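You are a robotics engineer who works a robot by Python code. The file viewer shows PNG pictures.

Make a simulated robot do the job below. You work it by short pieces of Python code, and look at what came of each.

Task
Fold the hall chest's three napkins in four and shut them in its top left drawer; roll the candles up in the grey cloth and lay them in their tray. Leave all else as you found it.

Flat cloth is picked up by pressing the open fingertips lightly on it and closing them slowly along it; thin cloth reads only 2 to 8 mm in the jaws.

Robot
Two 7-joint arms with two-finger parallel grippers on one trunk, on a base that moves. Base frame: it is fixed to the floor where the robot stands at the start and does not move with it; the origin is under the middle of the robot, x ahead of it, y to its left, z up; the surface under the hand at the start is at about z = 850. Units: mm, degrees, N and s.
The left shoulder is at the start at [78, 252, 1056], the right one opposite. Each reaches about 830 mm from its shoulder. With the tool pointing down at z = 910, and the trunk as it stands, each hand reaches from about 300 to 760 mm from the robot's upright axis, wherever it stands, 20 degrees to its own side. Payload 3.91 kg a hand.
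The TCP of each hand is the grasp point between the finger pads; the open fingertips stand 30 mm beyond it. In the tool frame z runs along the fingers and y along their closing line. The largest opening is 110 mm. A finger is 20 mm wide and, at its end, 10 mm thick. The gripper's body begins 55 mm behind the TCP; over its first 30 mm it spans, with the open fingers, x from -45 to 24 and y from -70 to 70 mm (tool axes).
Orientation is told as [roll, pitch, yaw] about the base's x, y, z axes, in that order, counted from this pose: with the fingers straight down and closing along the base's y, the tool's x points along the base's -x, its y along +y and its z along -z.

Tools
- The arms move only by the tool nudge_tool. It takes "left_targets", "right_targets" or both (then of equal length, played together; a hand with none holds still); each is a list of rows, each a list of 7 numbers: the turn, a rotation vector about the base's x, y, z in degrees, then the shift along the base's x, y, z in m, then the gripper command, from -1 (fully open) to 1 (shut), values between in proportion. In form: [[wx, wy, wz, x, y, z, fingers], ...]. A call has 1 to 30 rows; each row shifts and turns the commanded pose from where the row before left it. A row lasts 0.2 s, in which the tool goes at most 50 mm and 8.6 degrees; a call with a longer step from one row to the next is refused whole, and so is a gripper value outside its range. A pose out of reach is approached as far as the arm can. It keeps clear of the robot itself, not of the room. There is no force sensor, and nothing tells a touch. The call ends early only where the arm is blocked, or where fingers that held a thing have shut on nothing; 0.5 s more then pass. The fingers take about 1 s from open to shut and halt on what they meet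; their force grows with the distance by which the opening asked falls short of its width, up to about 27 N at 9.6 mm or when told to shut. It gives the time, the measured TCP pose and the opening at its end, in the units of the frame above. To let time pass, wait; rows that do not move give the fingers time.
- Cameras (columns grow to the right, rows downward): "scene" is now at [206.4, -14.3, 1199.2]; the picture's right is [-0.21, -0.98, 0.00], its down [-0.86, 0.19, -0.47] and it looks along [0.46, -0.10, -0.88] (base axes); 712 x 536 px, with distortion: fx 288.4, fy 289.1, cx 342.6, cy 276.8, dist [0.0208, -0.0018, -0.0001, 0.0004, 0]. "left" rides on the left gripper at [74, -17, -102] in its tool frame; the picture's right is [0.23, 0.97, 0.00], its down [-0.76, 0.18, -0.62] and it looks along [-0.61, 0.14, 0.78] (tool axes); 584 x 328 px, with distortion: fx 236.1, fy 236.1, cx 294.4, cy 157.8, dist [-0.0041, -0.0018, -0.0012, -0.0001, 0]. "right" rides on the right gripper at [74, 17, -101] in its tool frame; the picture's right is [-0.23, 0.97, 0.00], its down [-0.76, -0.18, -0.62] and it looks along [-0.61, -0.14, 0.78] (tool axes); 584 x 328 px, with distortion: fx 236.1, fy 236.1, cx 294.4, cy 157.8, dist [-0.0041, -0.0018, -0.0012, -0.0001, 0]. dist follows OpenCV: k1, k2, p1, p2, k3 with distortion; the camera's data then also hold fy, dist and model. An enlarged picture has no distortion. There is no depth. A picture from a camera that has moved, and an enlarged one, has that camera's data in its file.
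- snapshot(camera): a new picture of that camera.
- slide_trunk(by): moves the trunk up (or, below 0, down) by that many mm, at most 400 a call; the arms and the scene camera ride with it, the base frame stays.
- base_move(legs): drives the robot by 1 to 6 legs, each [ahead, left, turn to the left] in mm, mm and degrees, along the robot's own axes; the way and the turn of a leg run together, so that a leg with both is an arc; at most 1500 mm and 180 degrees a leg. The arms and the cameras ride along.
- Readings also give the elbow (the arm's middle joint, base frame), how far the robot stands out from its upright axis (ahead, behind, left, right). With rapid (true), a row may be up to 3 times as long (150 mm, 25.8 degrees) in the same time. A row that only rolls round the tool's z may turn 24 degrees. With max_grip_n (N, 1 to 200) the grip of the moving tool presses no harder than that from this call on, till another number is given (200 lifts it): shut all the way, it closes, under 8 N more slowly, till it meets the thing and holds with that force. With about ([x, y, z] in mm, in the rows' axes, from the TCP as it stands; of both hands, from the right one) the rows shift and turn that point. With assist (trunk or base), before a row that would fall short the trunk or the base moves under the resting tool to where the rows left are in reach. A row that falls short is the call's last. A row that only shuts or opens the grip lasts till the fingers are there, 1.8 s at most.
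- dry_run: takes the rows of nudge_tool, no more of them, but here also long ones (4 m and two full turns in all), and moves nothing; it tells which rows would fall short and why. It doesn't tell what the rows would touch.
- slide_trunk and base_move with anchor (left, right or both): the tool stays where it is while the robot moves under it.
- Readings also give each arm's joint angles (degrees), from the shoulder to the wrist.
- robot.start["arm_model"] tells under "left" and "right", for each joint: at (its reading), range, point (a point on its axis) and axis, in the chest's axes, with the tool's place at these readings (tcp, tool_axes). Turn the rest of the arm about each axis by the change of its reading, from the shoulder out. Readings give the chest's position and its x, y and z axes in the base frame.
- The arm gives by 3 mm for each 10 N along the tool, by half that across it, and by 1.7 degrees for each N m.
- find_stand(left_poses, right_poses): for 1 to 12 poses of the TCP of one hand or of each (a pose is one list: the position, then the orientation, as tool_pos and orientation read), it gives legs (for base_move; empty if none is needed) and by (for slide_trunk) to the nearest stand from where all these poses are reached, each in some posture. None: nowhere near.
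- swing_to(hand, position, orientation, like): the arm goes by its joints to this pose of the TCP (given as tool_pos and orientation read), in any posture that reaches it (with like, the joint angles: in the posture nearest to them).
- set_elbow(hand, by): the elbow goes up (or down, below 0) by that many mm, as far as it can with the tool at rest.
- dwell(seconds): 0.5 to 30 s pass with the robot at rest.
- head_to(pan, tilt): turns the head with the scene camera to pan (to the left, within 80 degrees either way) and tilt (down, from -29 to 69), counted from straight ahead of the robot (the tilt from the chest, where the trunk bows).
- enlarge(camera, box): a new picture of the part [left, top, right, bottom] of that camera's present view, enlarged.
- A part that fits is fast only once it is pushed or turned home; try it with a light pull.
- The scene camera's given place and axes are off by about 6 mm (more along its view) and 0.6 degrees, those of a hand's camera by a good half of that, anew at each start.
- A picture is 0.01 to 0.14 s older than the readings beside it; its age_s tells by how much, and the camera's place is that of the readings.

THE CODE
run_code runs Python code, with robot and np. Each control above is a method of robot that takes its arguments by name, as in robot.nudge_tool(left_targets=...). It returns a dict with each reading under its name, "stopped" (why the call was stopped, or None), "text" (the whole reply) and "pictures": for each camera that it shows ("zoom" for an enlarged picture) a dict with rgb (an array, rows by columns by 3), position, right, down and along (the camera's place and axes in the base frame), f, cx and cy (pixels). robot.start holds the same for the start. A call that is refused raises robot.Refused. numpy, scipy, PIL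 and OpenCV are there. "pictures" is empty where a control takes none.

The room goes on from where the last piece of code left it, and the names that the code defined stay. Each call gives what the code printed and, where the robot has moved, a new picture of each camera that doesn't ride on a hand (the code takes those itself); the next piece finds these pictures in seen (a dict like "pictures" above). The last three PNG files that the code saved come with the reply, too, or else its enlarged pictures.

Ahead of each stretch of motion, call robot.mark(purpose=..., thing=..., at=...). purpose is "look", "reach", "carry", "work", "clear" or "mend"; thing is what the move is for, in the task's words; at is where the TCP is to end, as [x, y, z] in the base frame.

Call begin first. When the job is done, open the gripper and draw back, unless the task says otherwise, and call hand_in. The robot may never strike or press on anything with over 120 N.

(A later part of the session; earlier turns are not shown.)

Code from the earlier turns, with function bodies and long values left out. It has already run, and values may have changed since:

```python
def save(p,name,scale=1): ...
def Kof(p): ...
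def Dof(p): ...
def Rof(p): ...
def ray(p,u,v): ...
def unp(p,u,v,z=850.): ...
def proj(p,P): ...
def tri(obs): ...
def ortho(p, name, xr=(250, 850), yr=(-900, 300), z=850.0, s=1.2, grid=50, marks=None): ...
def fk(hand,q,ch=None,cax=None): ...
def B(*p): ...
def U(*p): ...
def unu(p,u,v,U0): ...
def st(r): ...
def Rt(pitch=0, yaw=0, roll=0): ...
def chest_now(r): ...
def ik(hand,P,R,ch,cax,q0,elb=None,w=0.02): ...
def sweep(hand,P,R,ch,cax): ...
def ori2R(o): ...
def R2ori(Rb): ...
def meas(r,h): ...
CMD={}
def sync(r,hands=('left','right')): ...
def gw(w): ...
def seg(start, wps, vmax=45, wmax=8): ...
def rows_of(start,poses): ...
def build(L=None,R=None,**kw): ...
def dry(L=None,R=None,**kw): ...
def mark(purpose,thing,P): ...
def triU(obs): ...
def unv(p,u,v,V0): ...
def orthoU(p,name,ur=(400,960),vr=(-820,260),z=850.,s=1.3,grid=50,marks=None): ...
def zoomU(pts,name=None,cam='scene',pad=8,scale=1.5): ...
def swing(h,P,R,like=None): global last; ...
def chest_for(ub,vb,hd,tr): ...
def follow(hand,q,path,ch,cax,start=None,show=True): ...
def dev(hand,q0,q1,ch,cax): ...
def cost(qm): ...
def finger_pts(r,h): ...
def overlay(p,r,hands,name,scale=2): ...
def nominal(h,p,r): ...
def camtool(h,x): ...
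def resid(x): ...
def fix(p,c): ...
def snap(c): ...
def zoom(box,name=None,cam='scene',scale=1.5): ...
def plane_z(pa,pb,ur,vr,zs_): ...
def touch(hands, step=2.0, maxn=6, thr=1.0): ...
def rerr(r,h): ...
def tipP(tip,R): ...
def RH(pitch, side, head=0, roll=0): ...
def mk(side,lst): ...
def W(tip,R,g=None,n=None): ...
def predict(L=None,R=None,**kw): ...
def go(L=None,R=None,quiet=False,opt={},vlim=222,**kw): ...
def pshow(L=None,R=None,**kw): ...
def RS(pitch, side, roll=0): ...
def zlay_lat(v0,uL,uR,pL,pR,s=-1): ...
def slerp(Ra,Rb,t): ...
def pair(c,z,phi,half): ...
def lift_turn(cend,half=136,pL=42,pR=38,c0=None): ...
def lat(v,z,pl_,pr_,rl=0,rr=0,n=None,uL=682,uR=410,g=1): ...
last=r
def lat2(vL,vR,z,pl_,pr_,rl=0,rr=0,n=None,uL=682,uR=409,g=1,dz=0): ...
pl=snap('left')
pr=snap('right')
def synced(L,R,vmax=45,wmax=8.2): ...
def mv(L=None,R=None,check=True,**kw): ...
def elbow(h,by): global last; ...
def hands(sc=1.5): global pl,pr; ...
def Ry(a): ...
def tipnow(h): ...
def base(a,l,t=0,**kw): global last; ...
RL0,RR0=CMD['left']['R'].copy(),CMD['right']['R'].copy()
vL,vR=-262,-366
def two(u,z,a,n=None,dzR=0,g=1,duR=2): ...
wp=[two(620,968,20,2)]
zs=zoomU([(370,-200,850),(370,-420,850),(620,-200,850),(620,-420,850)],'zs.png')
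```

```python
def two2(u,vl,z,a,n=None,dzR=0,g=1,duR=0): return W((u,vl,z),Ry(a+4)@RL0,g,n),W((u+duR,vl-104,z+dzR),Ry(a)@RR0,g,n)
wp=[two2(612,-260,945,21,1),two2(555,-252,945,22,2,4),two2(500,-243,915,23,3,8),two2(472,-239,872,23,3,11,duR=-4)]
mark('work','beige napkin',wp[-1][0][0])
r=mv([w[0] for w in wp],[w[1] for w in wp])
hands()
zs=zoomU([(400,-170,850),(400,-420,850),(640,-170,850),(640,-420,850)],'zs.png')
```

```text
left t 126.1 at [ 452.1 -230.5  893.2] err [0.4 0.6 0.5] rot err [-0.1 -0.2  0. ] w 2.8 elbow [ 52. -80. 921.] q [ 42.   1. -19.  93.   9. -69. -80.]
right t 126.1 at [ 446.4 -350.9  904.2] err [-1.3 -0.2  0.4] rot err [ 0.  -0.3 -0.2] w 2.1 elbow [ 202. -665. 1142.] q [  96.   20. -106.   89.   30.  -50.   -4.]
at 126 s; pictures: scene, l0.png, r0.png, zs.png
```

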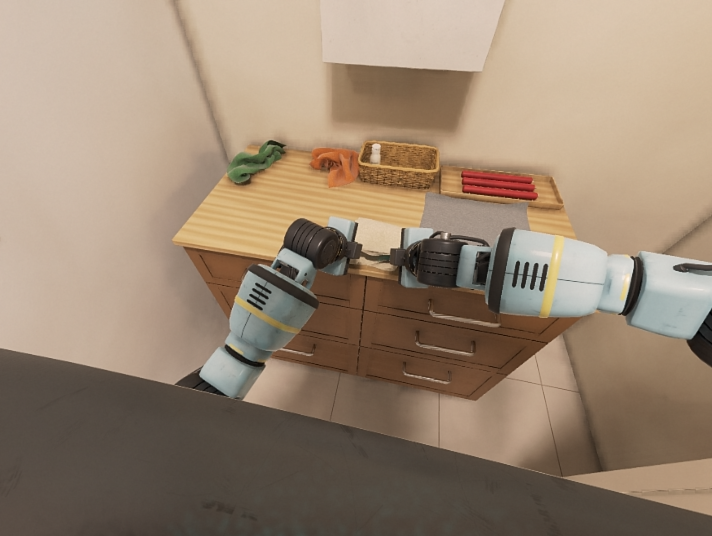

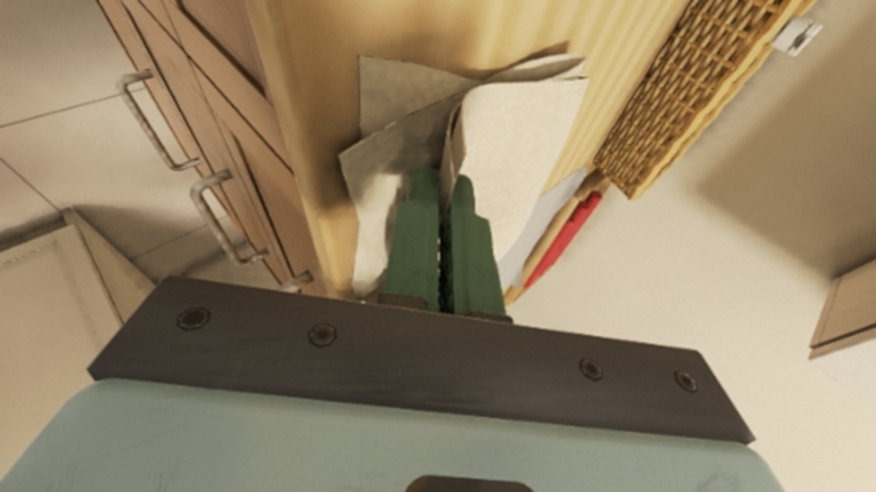

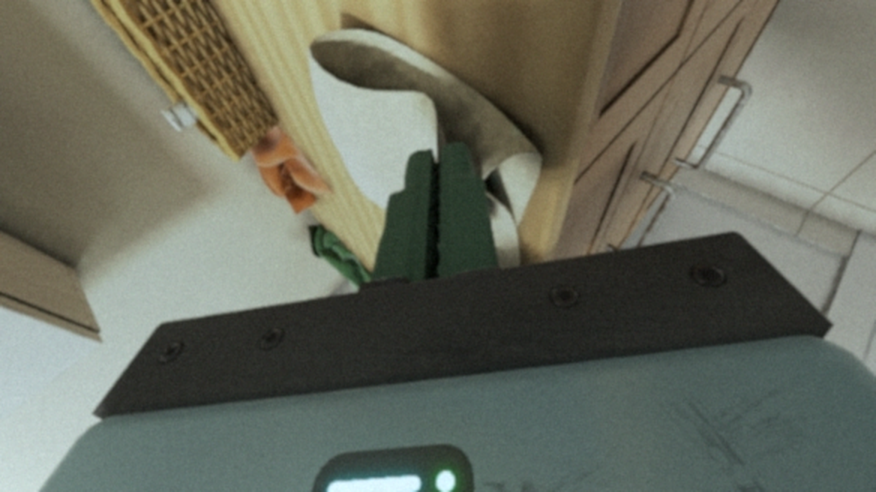

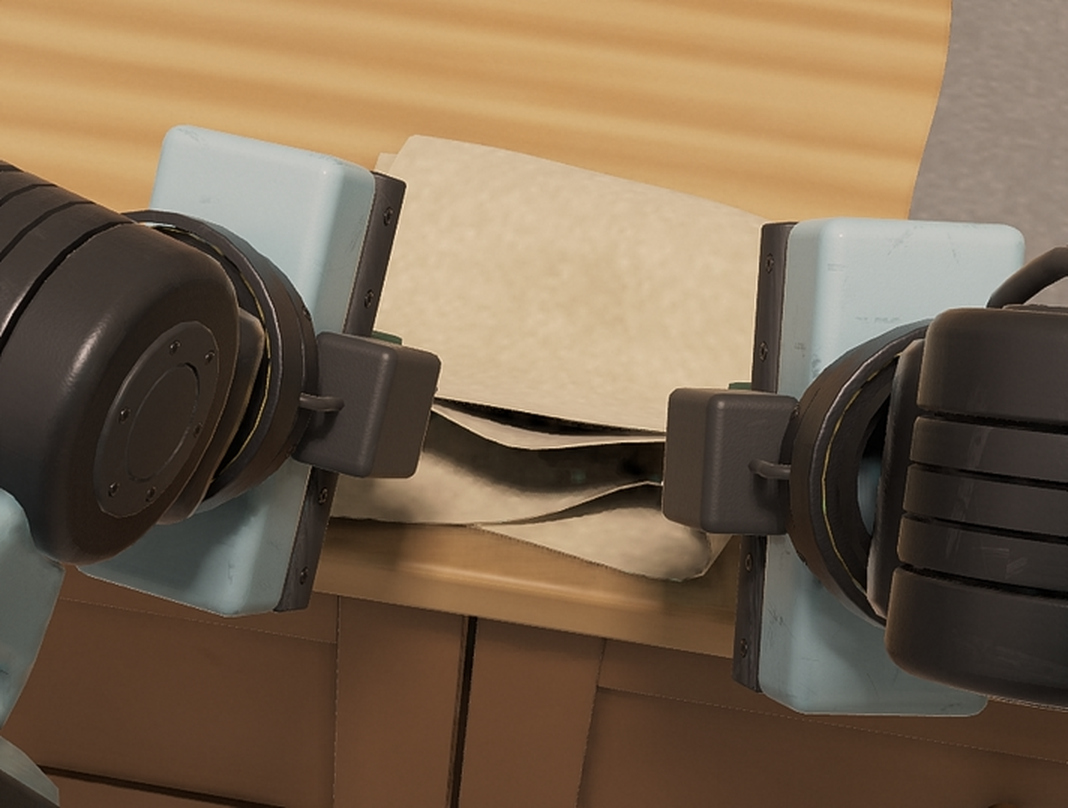

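```python
print(U(unp(pl,359/1.5,55/1.5,849)).round(),U(unp(pl,339/1.5,154/1.5,853)).round(),U(unp(pr,541/1.5,155/1.5,852)).round(), 'crease',U(unp(pl,586/1.5,78/1.5,865)).round())
def back_out(d=(-42,0,4),w=22,up=(-15,0,50)):
    L=[];R=[]
    for h,l in (('left',L),('right',R)):
        P,Rm=CMD[h]['P'],CMD[h]['R']; c=Rm[:,1]*np.sign(Rm[2,1])
        P1=P+c*(w/2-3)*0.6
        l+= [(P1,Rm,gw(w),2),(P1+d,Rm,gw(w),3),(P1+d+np.array(up),Rm,gw(w),2)]
    return L,R
mark('clear','beige napkin',(400,-230,945))
r=mv([(CMD['left']['P']+[-6,0,-2],None,1,1)],[(CMD['right']['P']+[-6,0,-2],None,1,1)],quiet=True)
r=mv(*back_out())
hands()
zs=zoomU([(400,-170,850),(400,-420,850),(640,-170,850),(640,-420,850)],'zs.png')
```

```text
[ 452. -188.  849.] [ 439. -218.  853.] [ 440. -342.  852.] crease [ 589. -228.  865.]
left t 128.8 at [ 391.4 -231.3  948.1] err [-0.7  0.2 -0. ] rot err [ 0.1 -0.1 -0.1] w 22.0 elbow [ 27. -78. 909.] q [ 37.   1. -20. 111.   7. -83. -77.]
right t 128.8 at [ 387.  -350.1  958.8] err [-1.1  0.  -0.4] rot err [ 0.1 -0.1 -0. ] w 22.0 elbow [ 199. -692. 1169.] q [ 101.   25. -104.  107.   32.  -61.    0.]
at 129 s; pictures: scene, l0.png, r0.png, zs.png
```

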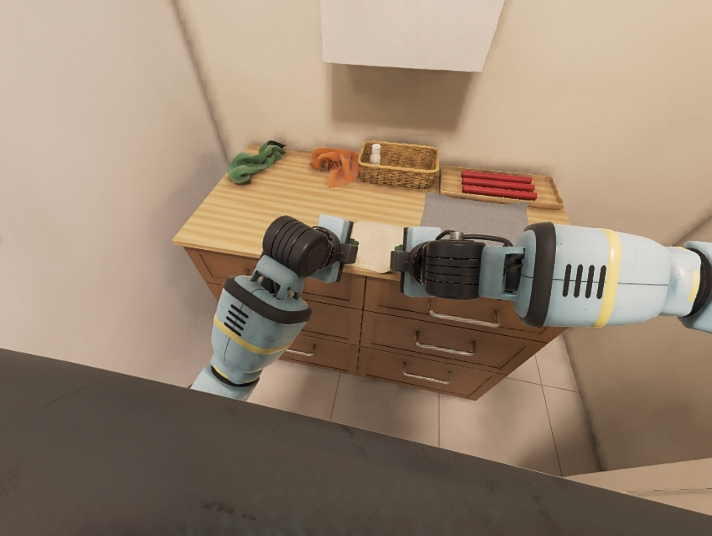

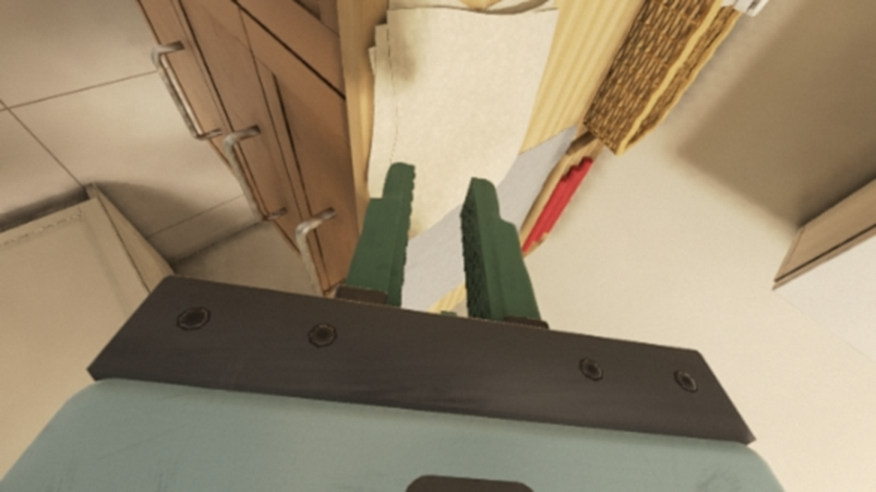

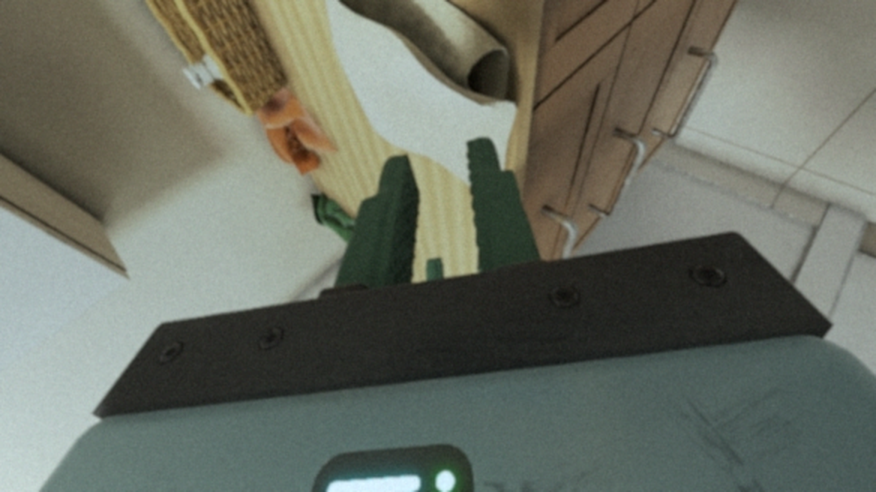

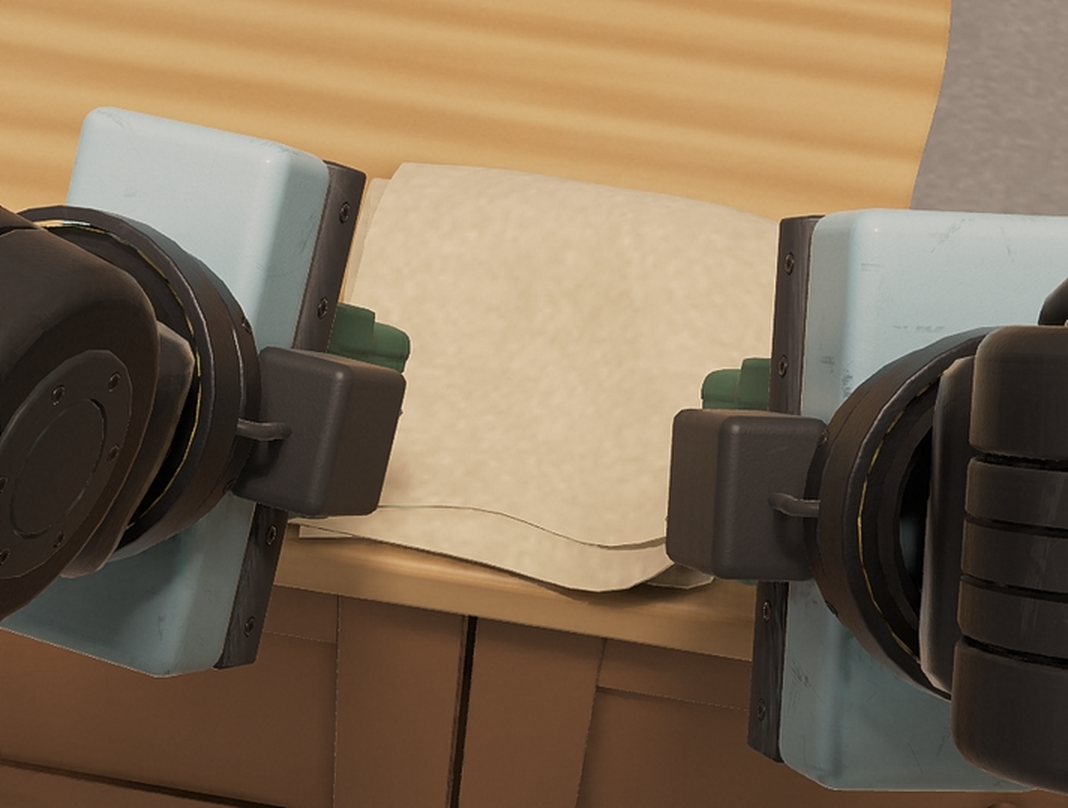

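```python
mark('reach','orange napkin',(830,-35,875))
r=mv([W((490,-180,965),RH(45,'left',-22),1)],[W((425,-345,965),RH(45,'right',28),1)])
base(255,168)
hands()
zs=zoomU([(700,30,850),(700,-220,850),(940,30,890),(940,-220,890)],'zs.png')
```

```text
left t 130.0 at [ 470.  -171.6  987.1] err [-0.4  0.4  0.9] rot err [-0.1  0.   0.2] w 0.0 elbow [100. -35. 956.] q [ 52.   8. -16.  97.  20. -83. -90.]
right t 130.0 at [ 405.1 -355.   987.3] err [-1.1 -0.   1.1] rot err [-0.  0. -0.] w 0.0 elbow [ 198. -702. 1206.] q [ 108.   26. -106.  105.   42.  -52.  -18.]
base None [ 108.1 -162.5    0. ] -5.3 tips [747.7 -13.5 965.2] [ 682.2 -178.7  965.9] w 0.0 0.0
at 132 s; pictures: scene, l0.png, r0.png, zs.png
```

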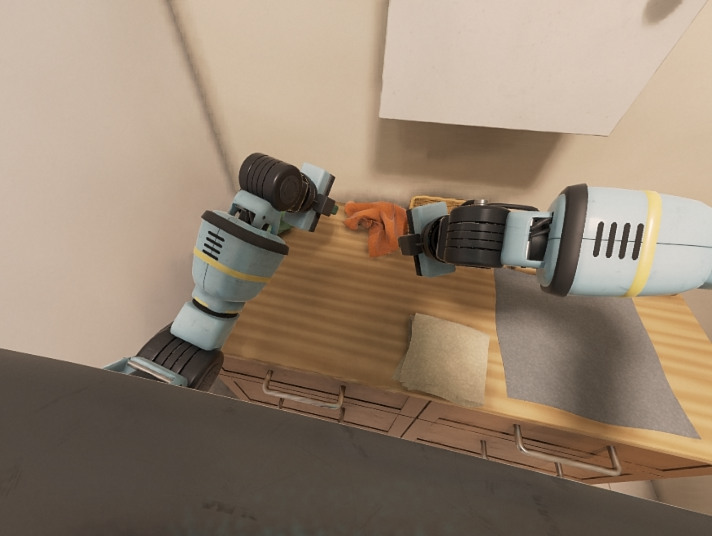

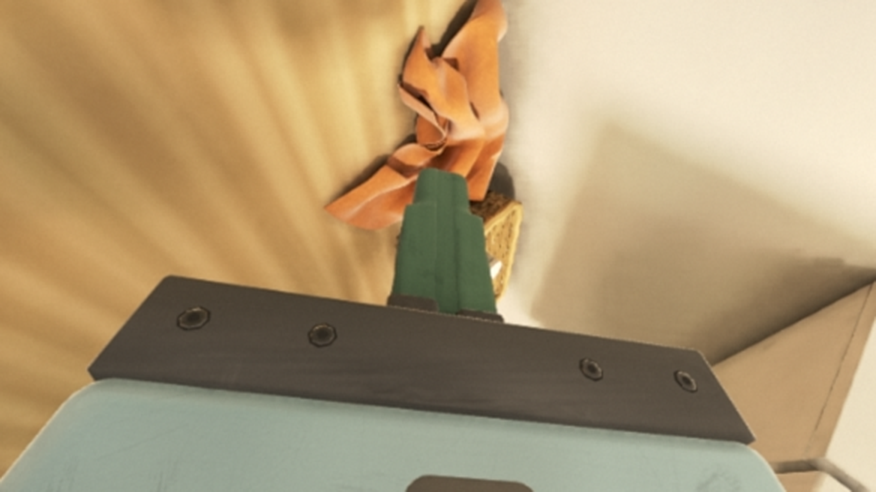

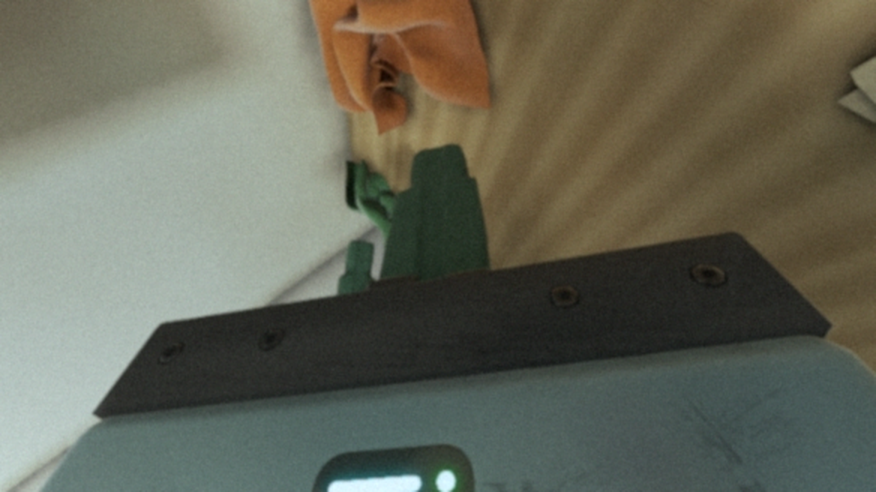

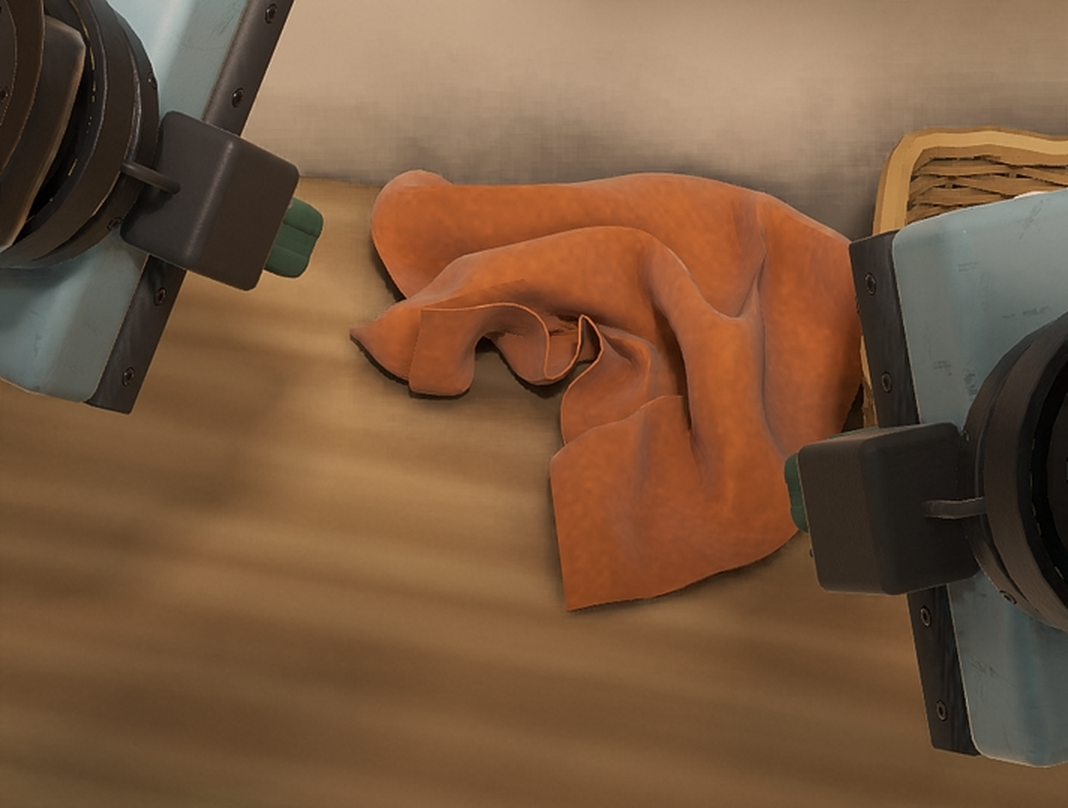

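```python
zl=zoom([205,0,355,160],'zl.png','left',2.5);zr=zoom([195,0,345,110],'zr.png','right',2)
za=zoomU([(790,0,850),(790,-120,850),(880,0,880),(880,-120,880)],'za.png',pad=3)
```

```text
at 132 s; pictures: zl.png, zr.png, za.png
```

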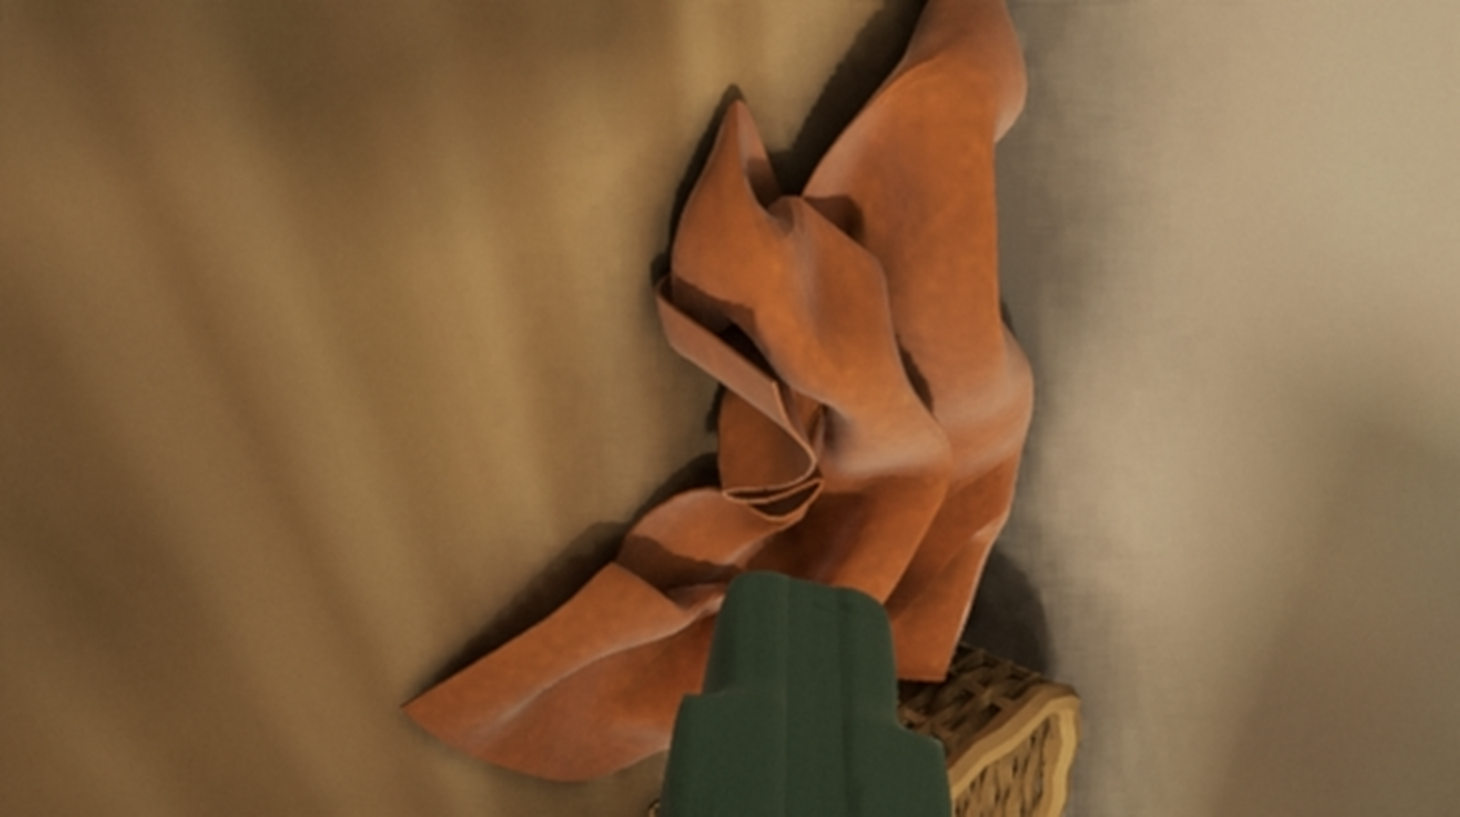

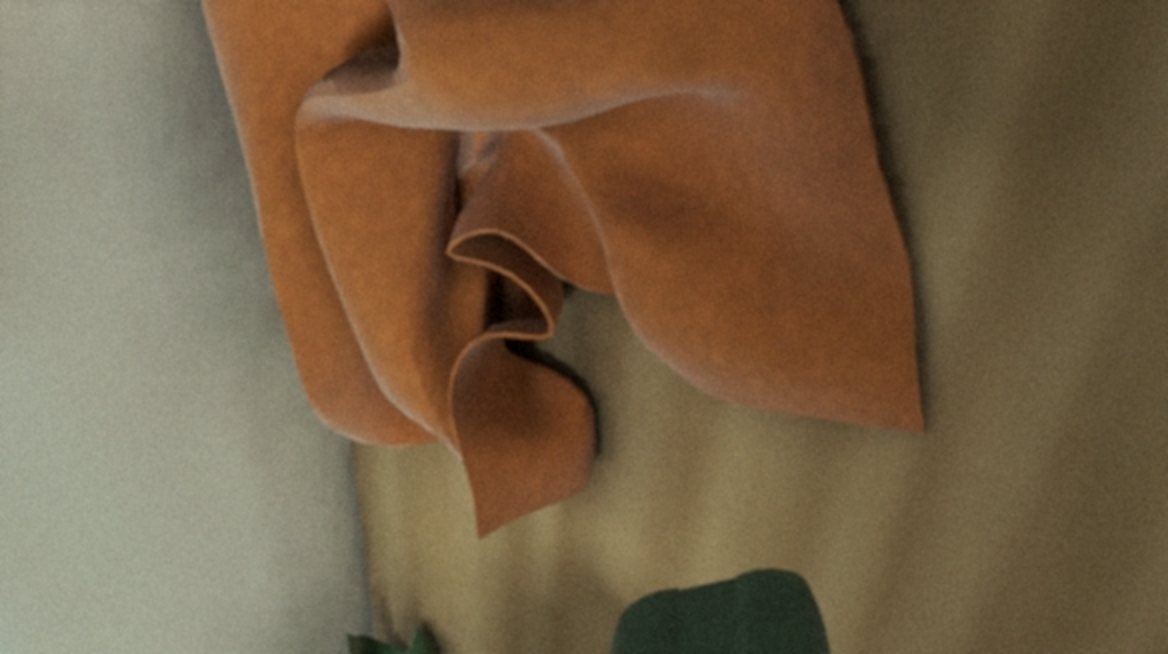

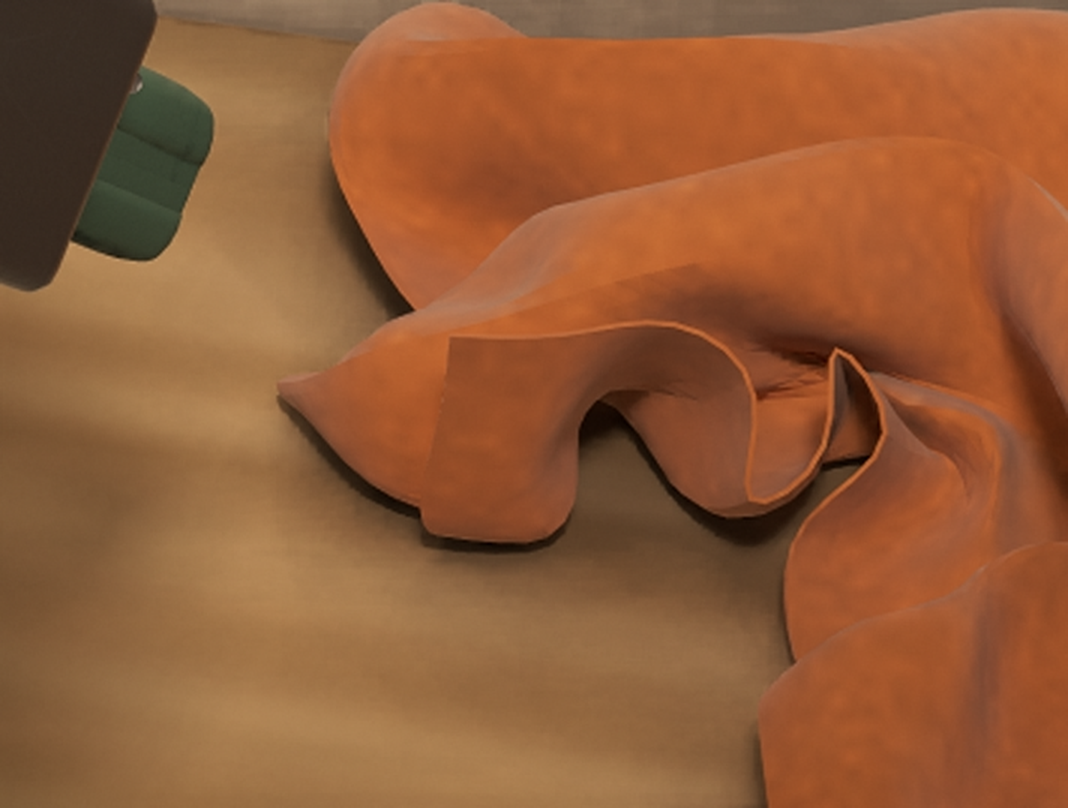

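```python
def T3(l=None,r=None,a=None,s=None):
    o=[]
    if l: o.append((zl,l[0]/2.5,l[1]/2.5))
    if r: o.append((zr,r[0]/2,r[1]/2))
    if a: o.append((za,a[0]/1.5,a[1]/1.5))
    if s: o.append((zs,s[0]/1.5,s[1]/1.5))
    return triU(o)
print('G',T3((773,381),(479,538),(450,338)),T3((773,381),(479,538)))
print('G flap bottom-left',T3((655,290),(588,490),(423,525)))
print('hem crest',T3((815,465),(453,385),(680,323)))
print('hem low',T3((725,494),(552,333),(755,500)))
print('fold tip',T3((738,98),None,(278,387)))
print('fold behind',T3((875,262),None,(540,210)))
print('F',T3((404,707),(924,431),None,(568,610)),T3((404,707),(924,431)))
print('F hem bend',T3((615,563),(745,403),None,(552,458)))
print('F other hem',T3((570,780),(912,270),None,(655,598)))
orthoU(zs,'o2.png',vr=(-220,30),s=3.5,ur=(700,960),z=852,grid=25)
```

```text
G (array([818.3, -48.5, 886.4]), array([3.5, 1.5, 2.7])) (array([817.7, -49.5, 885.2]), array([2.3, 2.3]))
G flap bottom-left (array([818.6, -44.3, 851.1]), array([3.9, 1.5, 2.6]))
hem crest (array([832.5, -79.1, 881.6]), array([3.4, 1.6, 3.6]))
hem low (array([820.8, -91.7, 862.7]), array([3.3, 1.2, 2.7]))
fold tip (array([845.7, -16.8, 848.5]), array([2.7, 2.7]))
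fold behind (array([865.4, -51.4, 869.4]), array([4.1, 4.1]))
F (array([ 735.7, -112.3,  844.1]), array([3.3, 1.5, 2.3])) (array([ 735. , -112.6,  842.9]), array([2.2, 2.2]))
F hem bend (array([784.8, -96.7, 854.9]), array([3.1, 9.7, 7. ]))
F other hem (array([ 749.3, -143. ,  853.3]), array([12.1,  5.9,  7.4]))
at 132 s; pictures: o2.png
```

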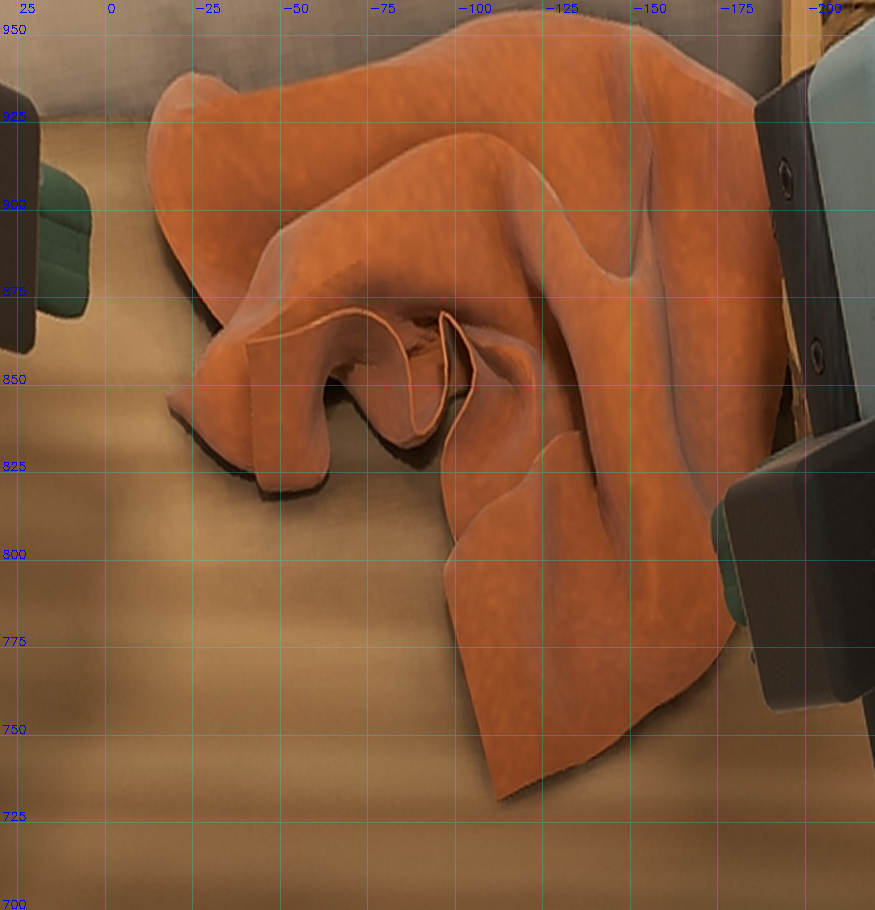

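```python
mark('reach','orange napkin',(801,-56,894))
RL=RH(30,'left',-8)
r=mv([W((802,-52,915),RL,gw(32)),W((815,-58,871),RL,gw(32),3)],[W((700,-190,935),RH(45,'right',25),1),(None,None,None,3)])
zl=zoom([200,50,400,190],'zl.png','left');zr=zoom([195,0,395,130],'zr.png','right')
za=zoomU([(790,0,850),(790,-120,850),(880,0,880),(880,-120,880)],'za.png',pad=10)
```

```text
left t 134.5 at [799.2 -56.  897.3] err [-1.  -0.1  0.3] rot err [-0.2 -0.1  0. ] w 32.5 elbow [ 415.   58. 1018.] q [ 67.  -4. -22.  56.   8. -74. -78.]
right t 134.5 at [ 680.1 -198.7  956. ] err [-0.7  0.2 -0.2] rot err [ 0.  -0.1 -0.1] w 0.0 elbow [ 458. -532. 1184.] q [ 104.   26. -106.  100.   38.  -51.  -16.]
at 135 s; pictures: scene, zl.png, zr.png, za.png
```

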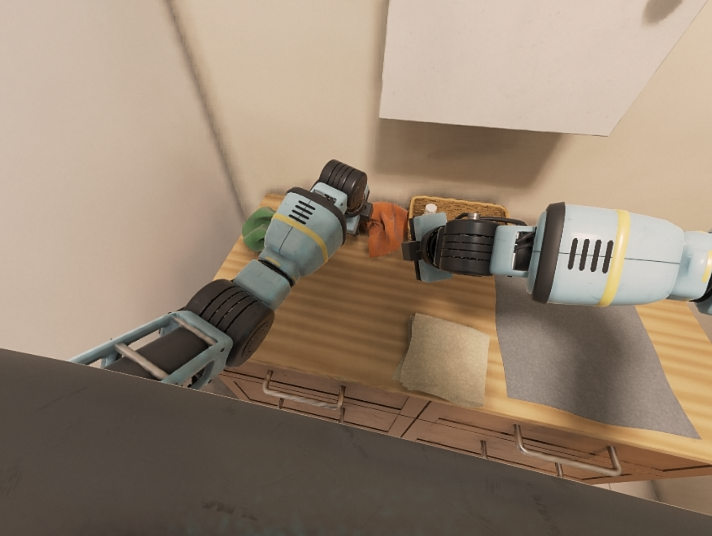

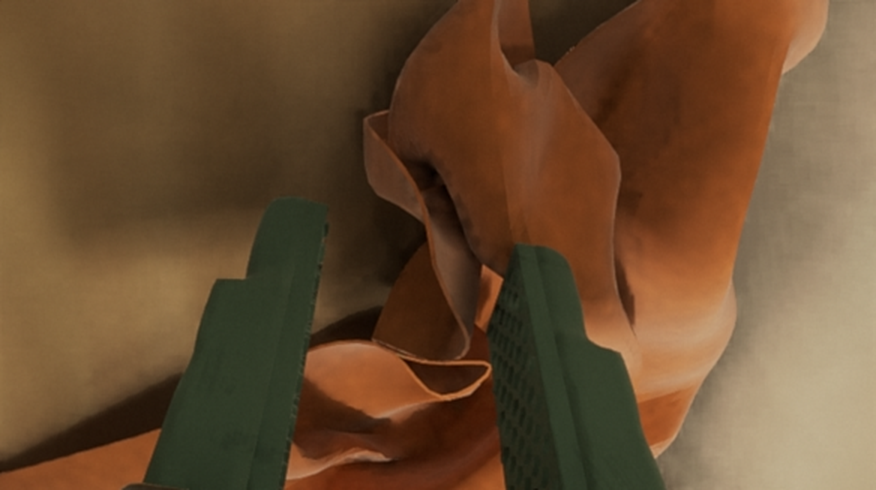

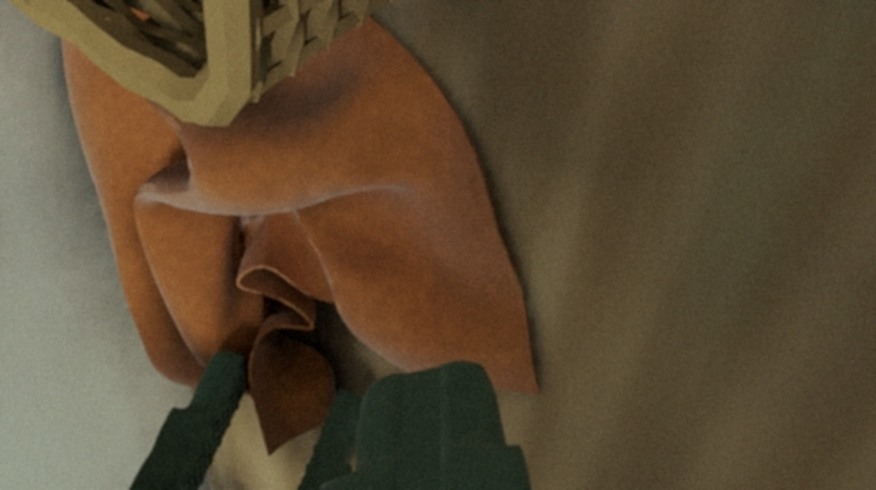

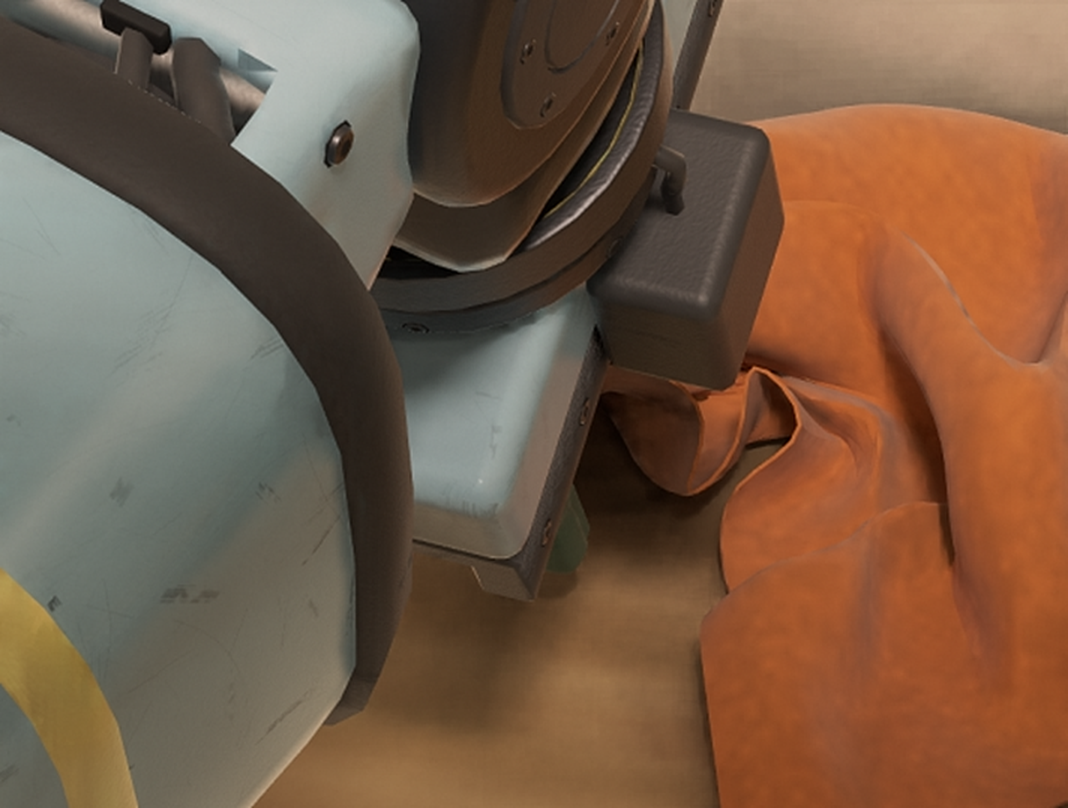

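```python
def intool(h,X): 
    P,Rm=meas(last,h); return (Rm.T@(np.array(X)-P)).round(1)
G,e=triU([(zl,426/1.5,213/1.5),(zr,269/1.5,455/1.5)]); print(G,e,intool('left',G))
X,e=triU([(zl,365/1.5,119/1.5),(zr,328/1.5,420/1.5)]); print(X,e,intool('left',X))
X,e=triU([(zl,467/1.5,345/1.5),(zr,250/1.5,350/1.5)]); print(X,e,intool('left',X))
```

```text
[815.9 -45.1 878.8] [4.8 4.8] [13.2  3.7 23.5]
[818.  -42.1 849.8] [3.6 3.6] [16.6 -9.4 49.4]
[831.3 -82.2 873.3] [2.7 2.7] [-21.4  18.6  38.6]
at 135 s; pictures: none, as the robot has not moved
```

```python
RL=RH(25,'left',-4)
mark('work','orange napkin',(805,-52,887))
r=mv([W((817,-52,869),RL,gw(16),2),W((818,-52,859),RL,gw(16),2),(None,None,1,1)])
zl=zoom([200,50,400,190],'zl.png','left');zr=zoom([195,0,395,130],'zr.png','right')
```

```text
left t 136.5 at [803.8 -51.5 886.9] err [-1.6 -0.4  0.7] rot err [-0.1 -0.2  0.2] w 1.8 elbow [ 430.   47. 1041.] q [ 71.  -6. -21.  46.   7. -74. -74.]
at 137 s; pictures: scene, zl.png, zr.png
```

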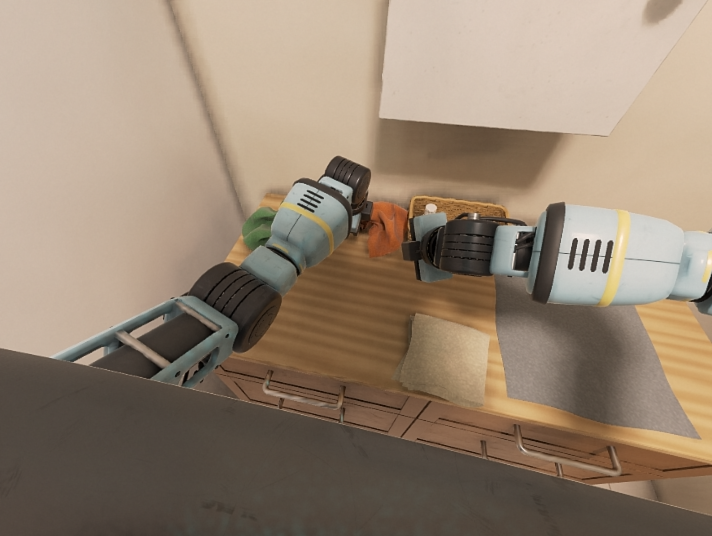

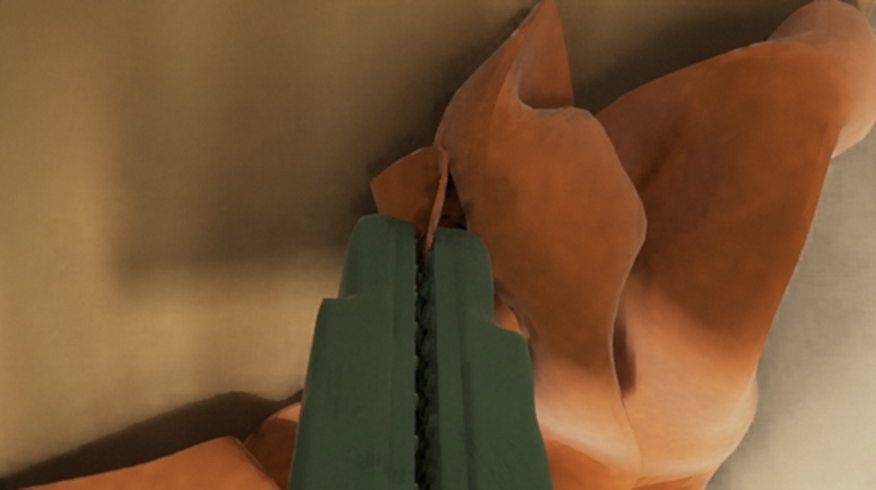

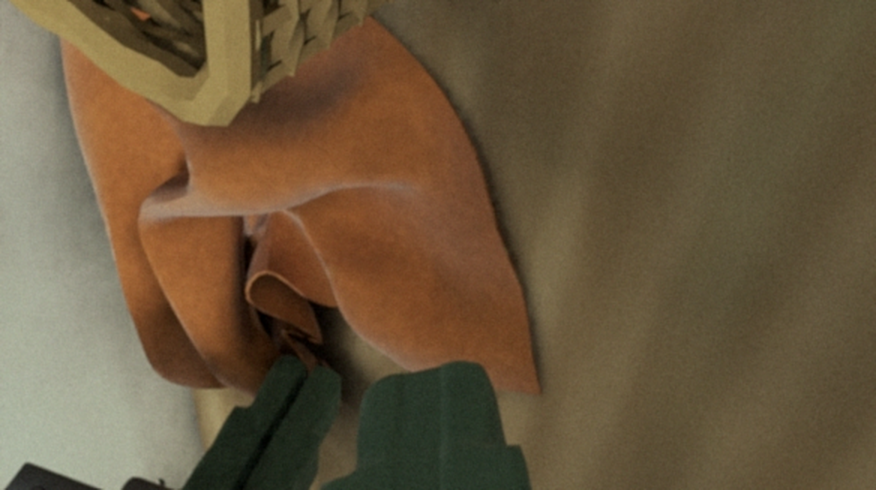

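```python
r=mv([W((800,-35,885),RH(30,'left',-6),1,2),W((765,30,885),RH(38,'left',-8),1,4)],[W((715,-175,925),RH(45,'right',25),1),(None,None,None,4)])
zs=zoomU([(700,60,850),(700,-220,850),(940,60,890),(940,-220,890)],'zs.png')
zr=zoom([195,0,395,130],'zr.png','right')
orthoU(zs,'o2.png',vr=(-220,60),s=3.2,ur=(680,960),z=852,grid=25)
```

```text
left t 138.5 at [745.2  32.1 909.4] err [-1.5 -0.5  0.8] rot err [0.1 0.3 0.1] w 1.8 elbow [352. 128. 952.] q [ 51.   8. -17.  86.  11. -79. -81.]
right t 138.5 at [ 695.2 -184.1  946.5] err [-0.6 -0.1  0.3] rot err [-0.  -0.1 -0.1] w 0.0 elbow [ 464. -513. 1177.] q [ 103.   22. -106.   94.   39.  -49.  -18.]
at 139 s; pictures: scene, zs.png, zr.png, o2.png
```

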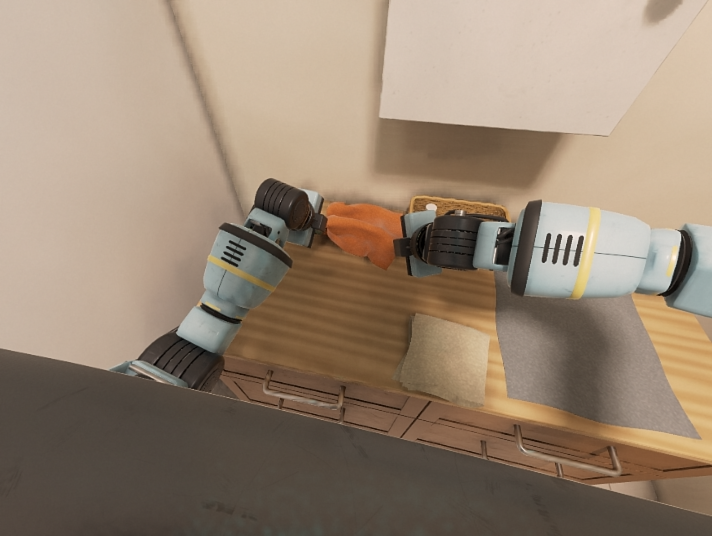

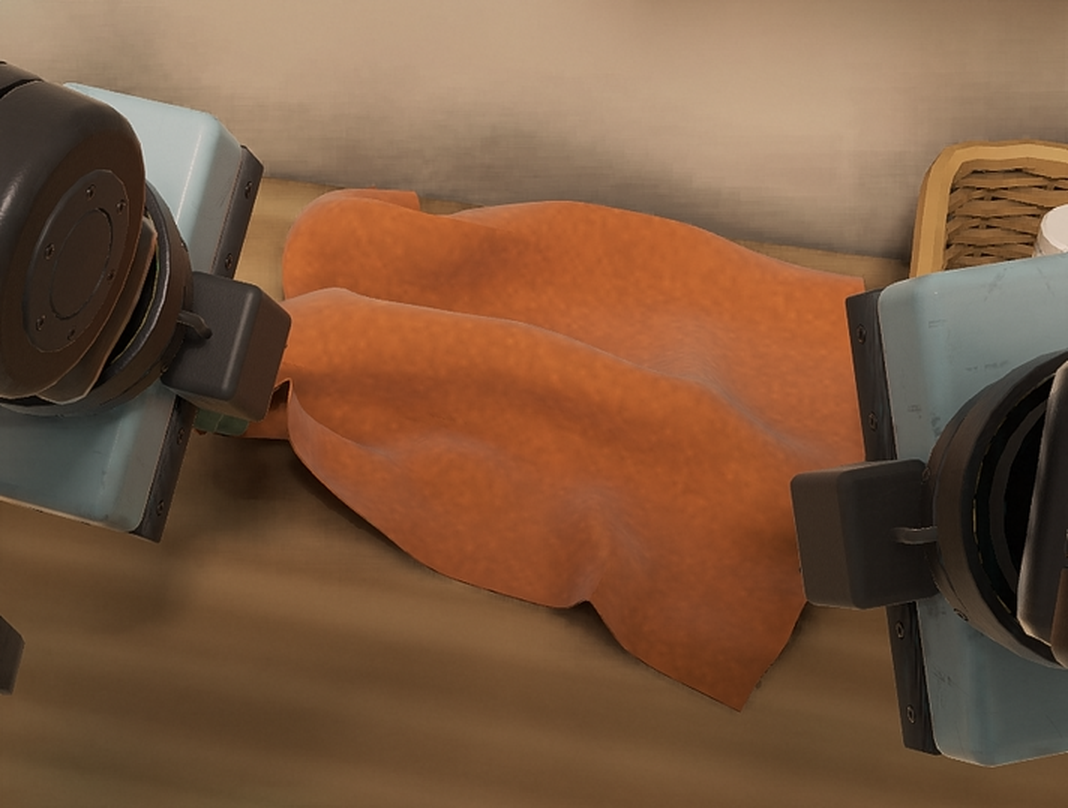

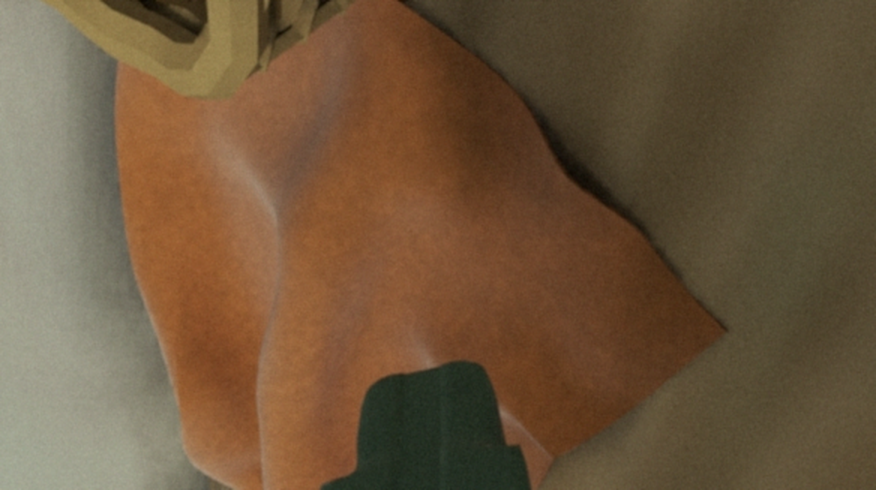

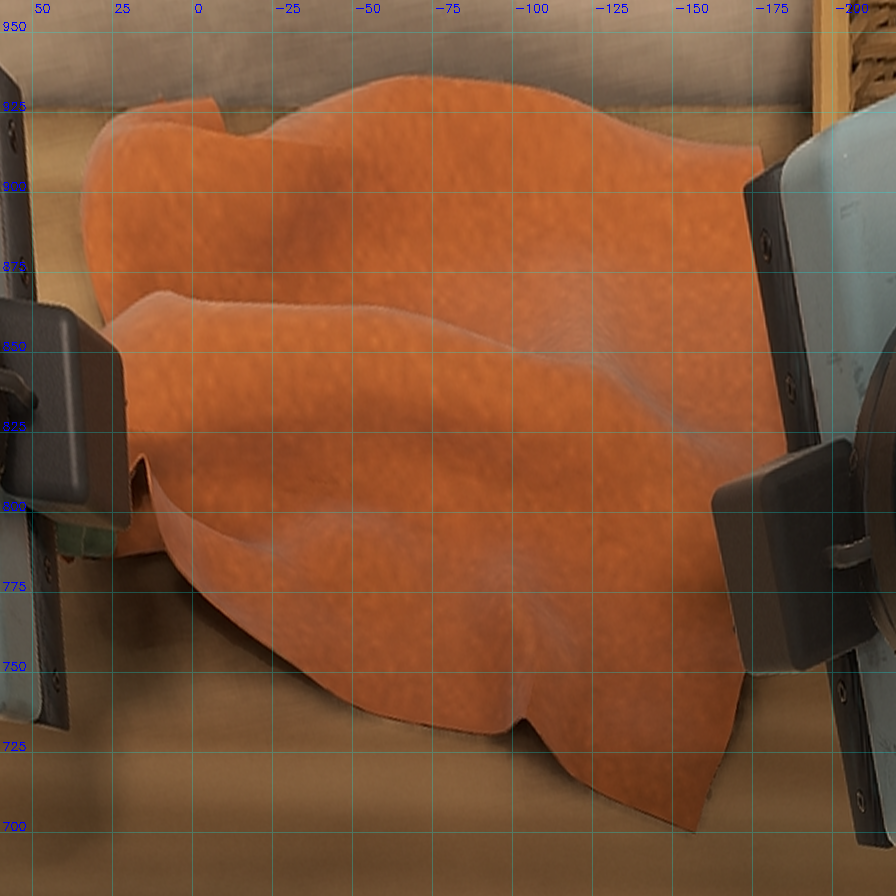

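```python
mark('reach','orange napkin',(725,-147,875))
RR=RH(45,'right',18)
r=mv(None,[W((742,-141,885),RR,1),W((745,-140,856),RR,1,2)])
touch(['right'],step=2,maxn=5,thr=1.2)
zr=zoom([195,30,395,160],'zr.png','right')
```

```text
right t 140.0 at [ 724.  -147.2  877. ] err [-0.8 -0.6 -0.2] rot err [-0.2 -0.1  0.2] w 0.0 elbow [ 469. -443. 1129.] q [  94.   10. -107.   76.   33.  -48.  -12.]
right cmd 875.2 z 875.9 lag 0.9
right cmd 873.2 z 875.7 lag 2.7
at 141 s; pictures: scene, zr.png
```

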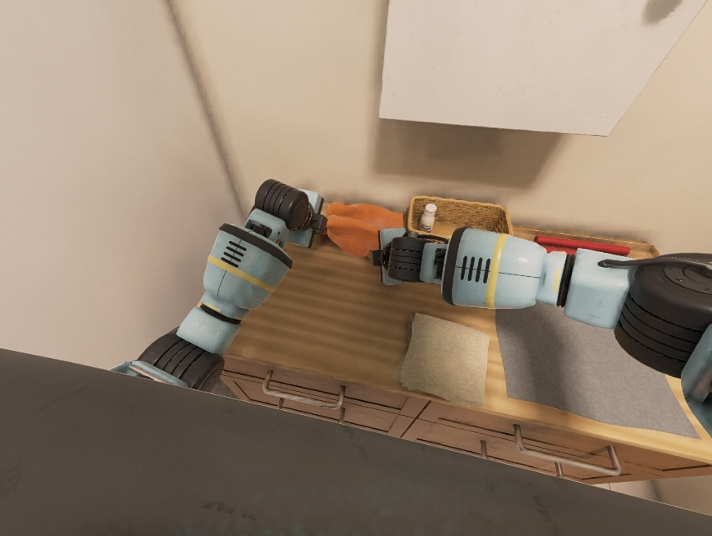

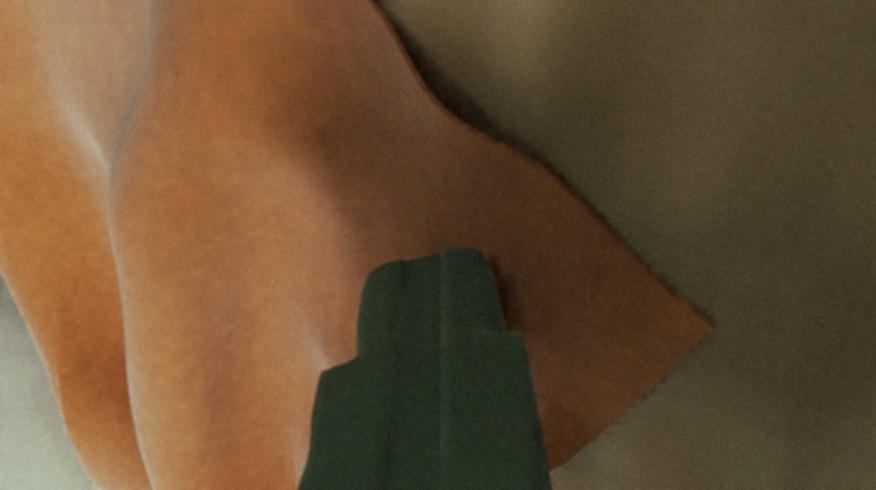

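```python
mark('work','orange napkin',(425,-130,875))
zr_=CMD['right']['P'][2]
PR=tipP((560,-122,0),RR);PR[2]=zr_
r=mv([W((575,100,885),RH(42,'left',-4),1,9)],[(PR,RR,1,9)])
zs=zoomU([(500,140,850),(500,-220,850),(900,140,850),(900,-220,850)],'zs.png')
zr=zoom([195,30,395,160],'zr.png','right')
```

```text
left t 143.1 at [552.   98.9 908.6] err [-3.  -2.5  1.3] rot err [-0.4 -0.1 -0.6] w 1.8 elbow [172. 200. 898.] q [ 17.  20.  -7. 130.  13. -84. -76.]
right t 143.1 at [ 538.9 -127.2  876.6] err [-1.   1.4  3.4] rot err [ 0.4 -0.9  0.4] w 0.0 elbow [ 457. -462. 1098.] q [  89.   13. -110.  111.   16.  -77.    8.]
at 143 s; pictures: scene, zs.png, zr.png
```

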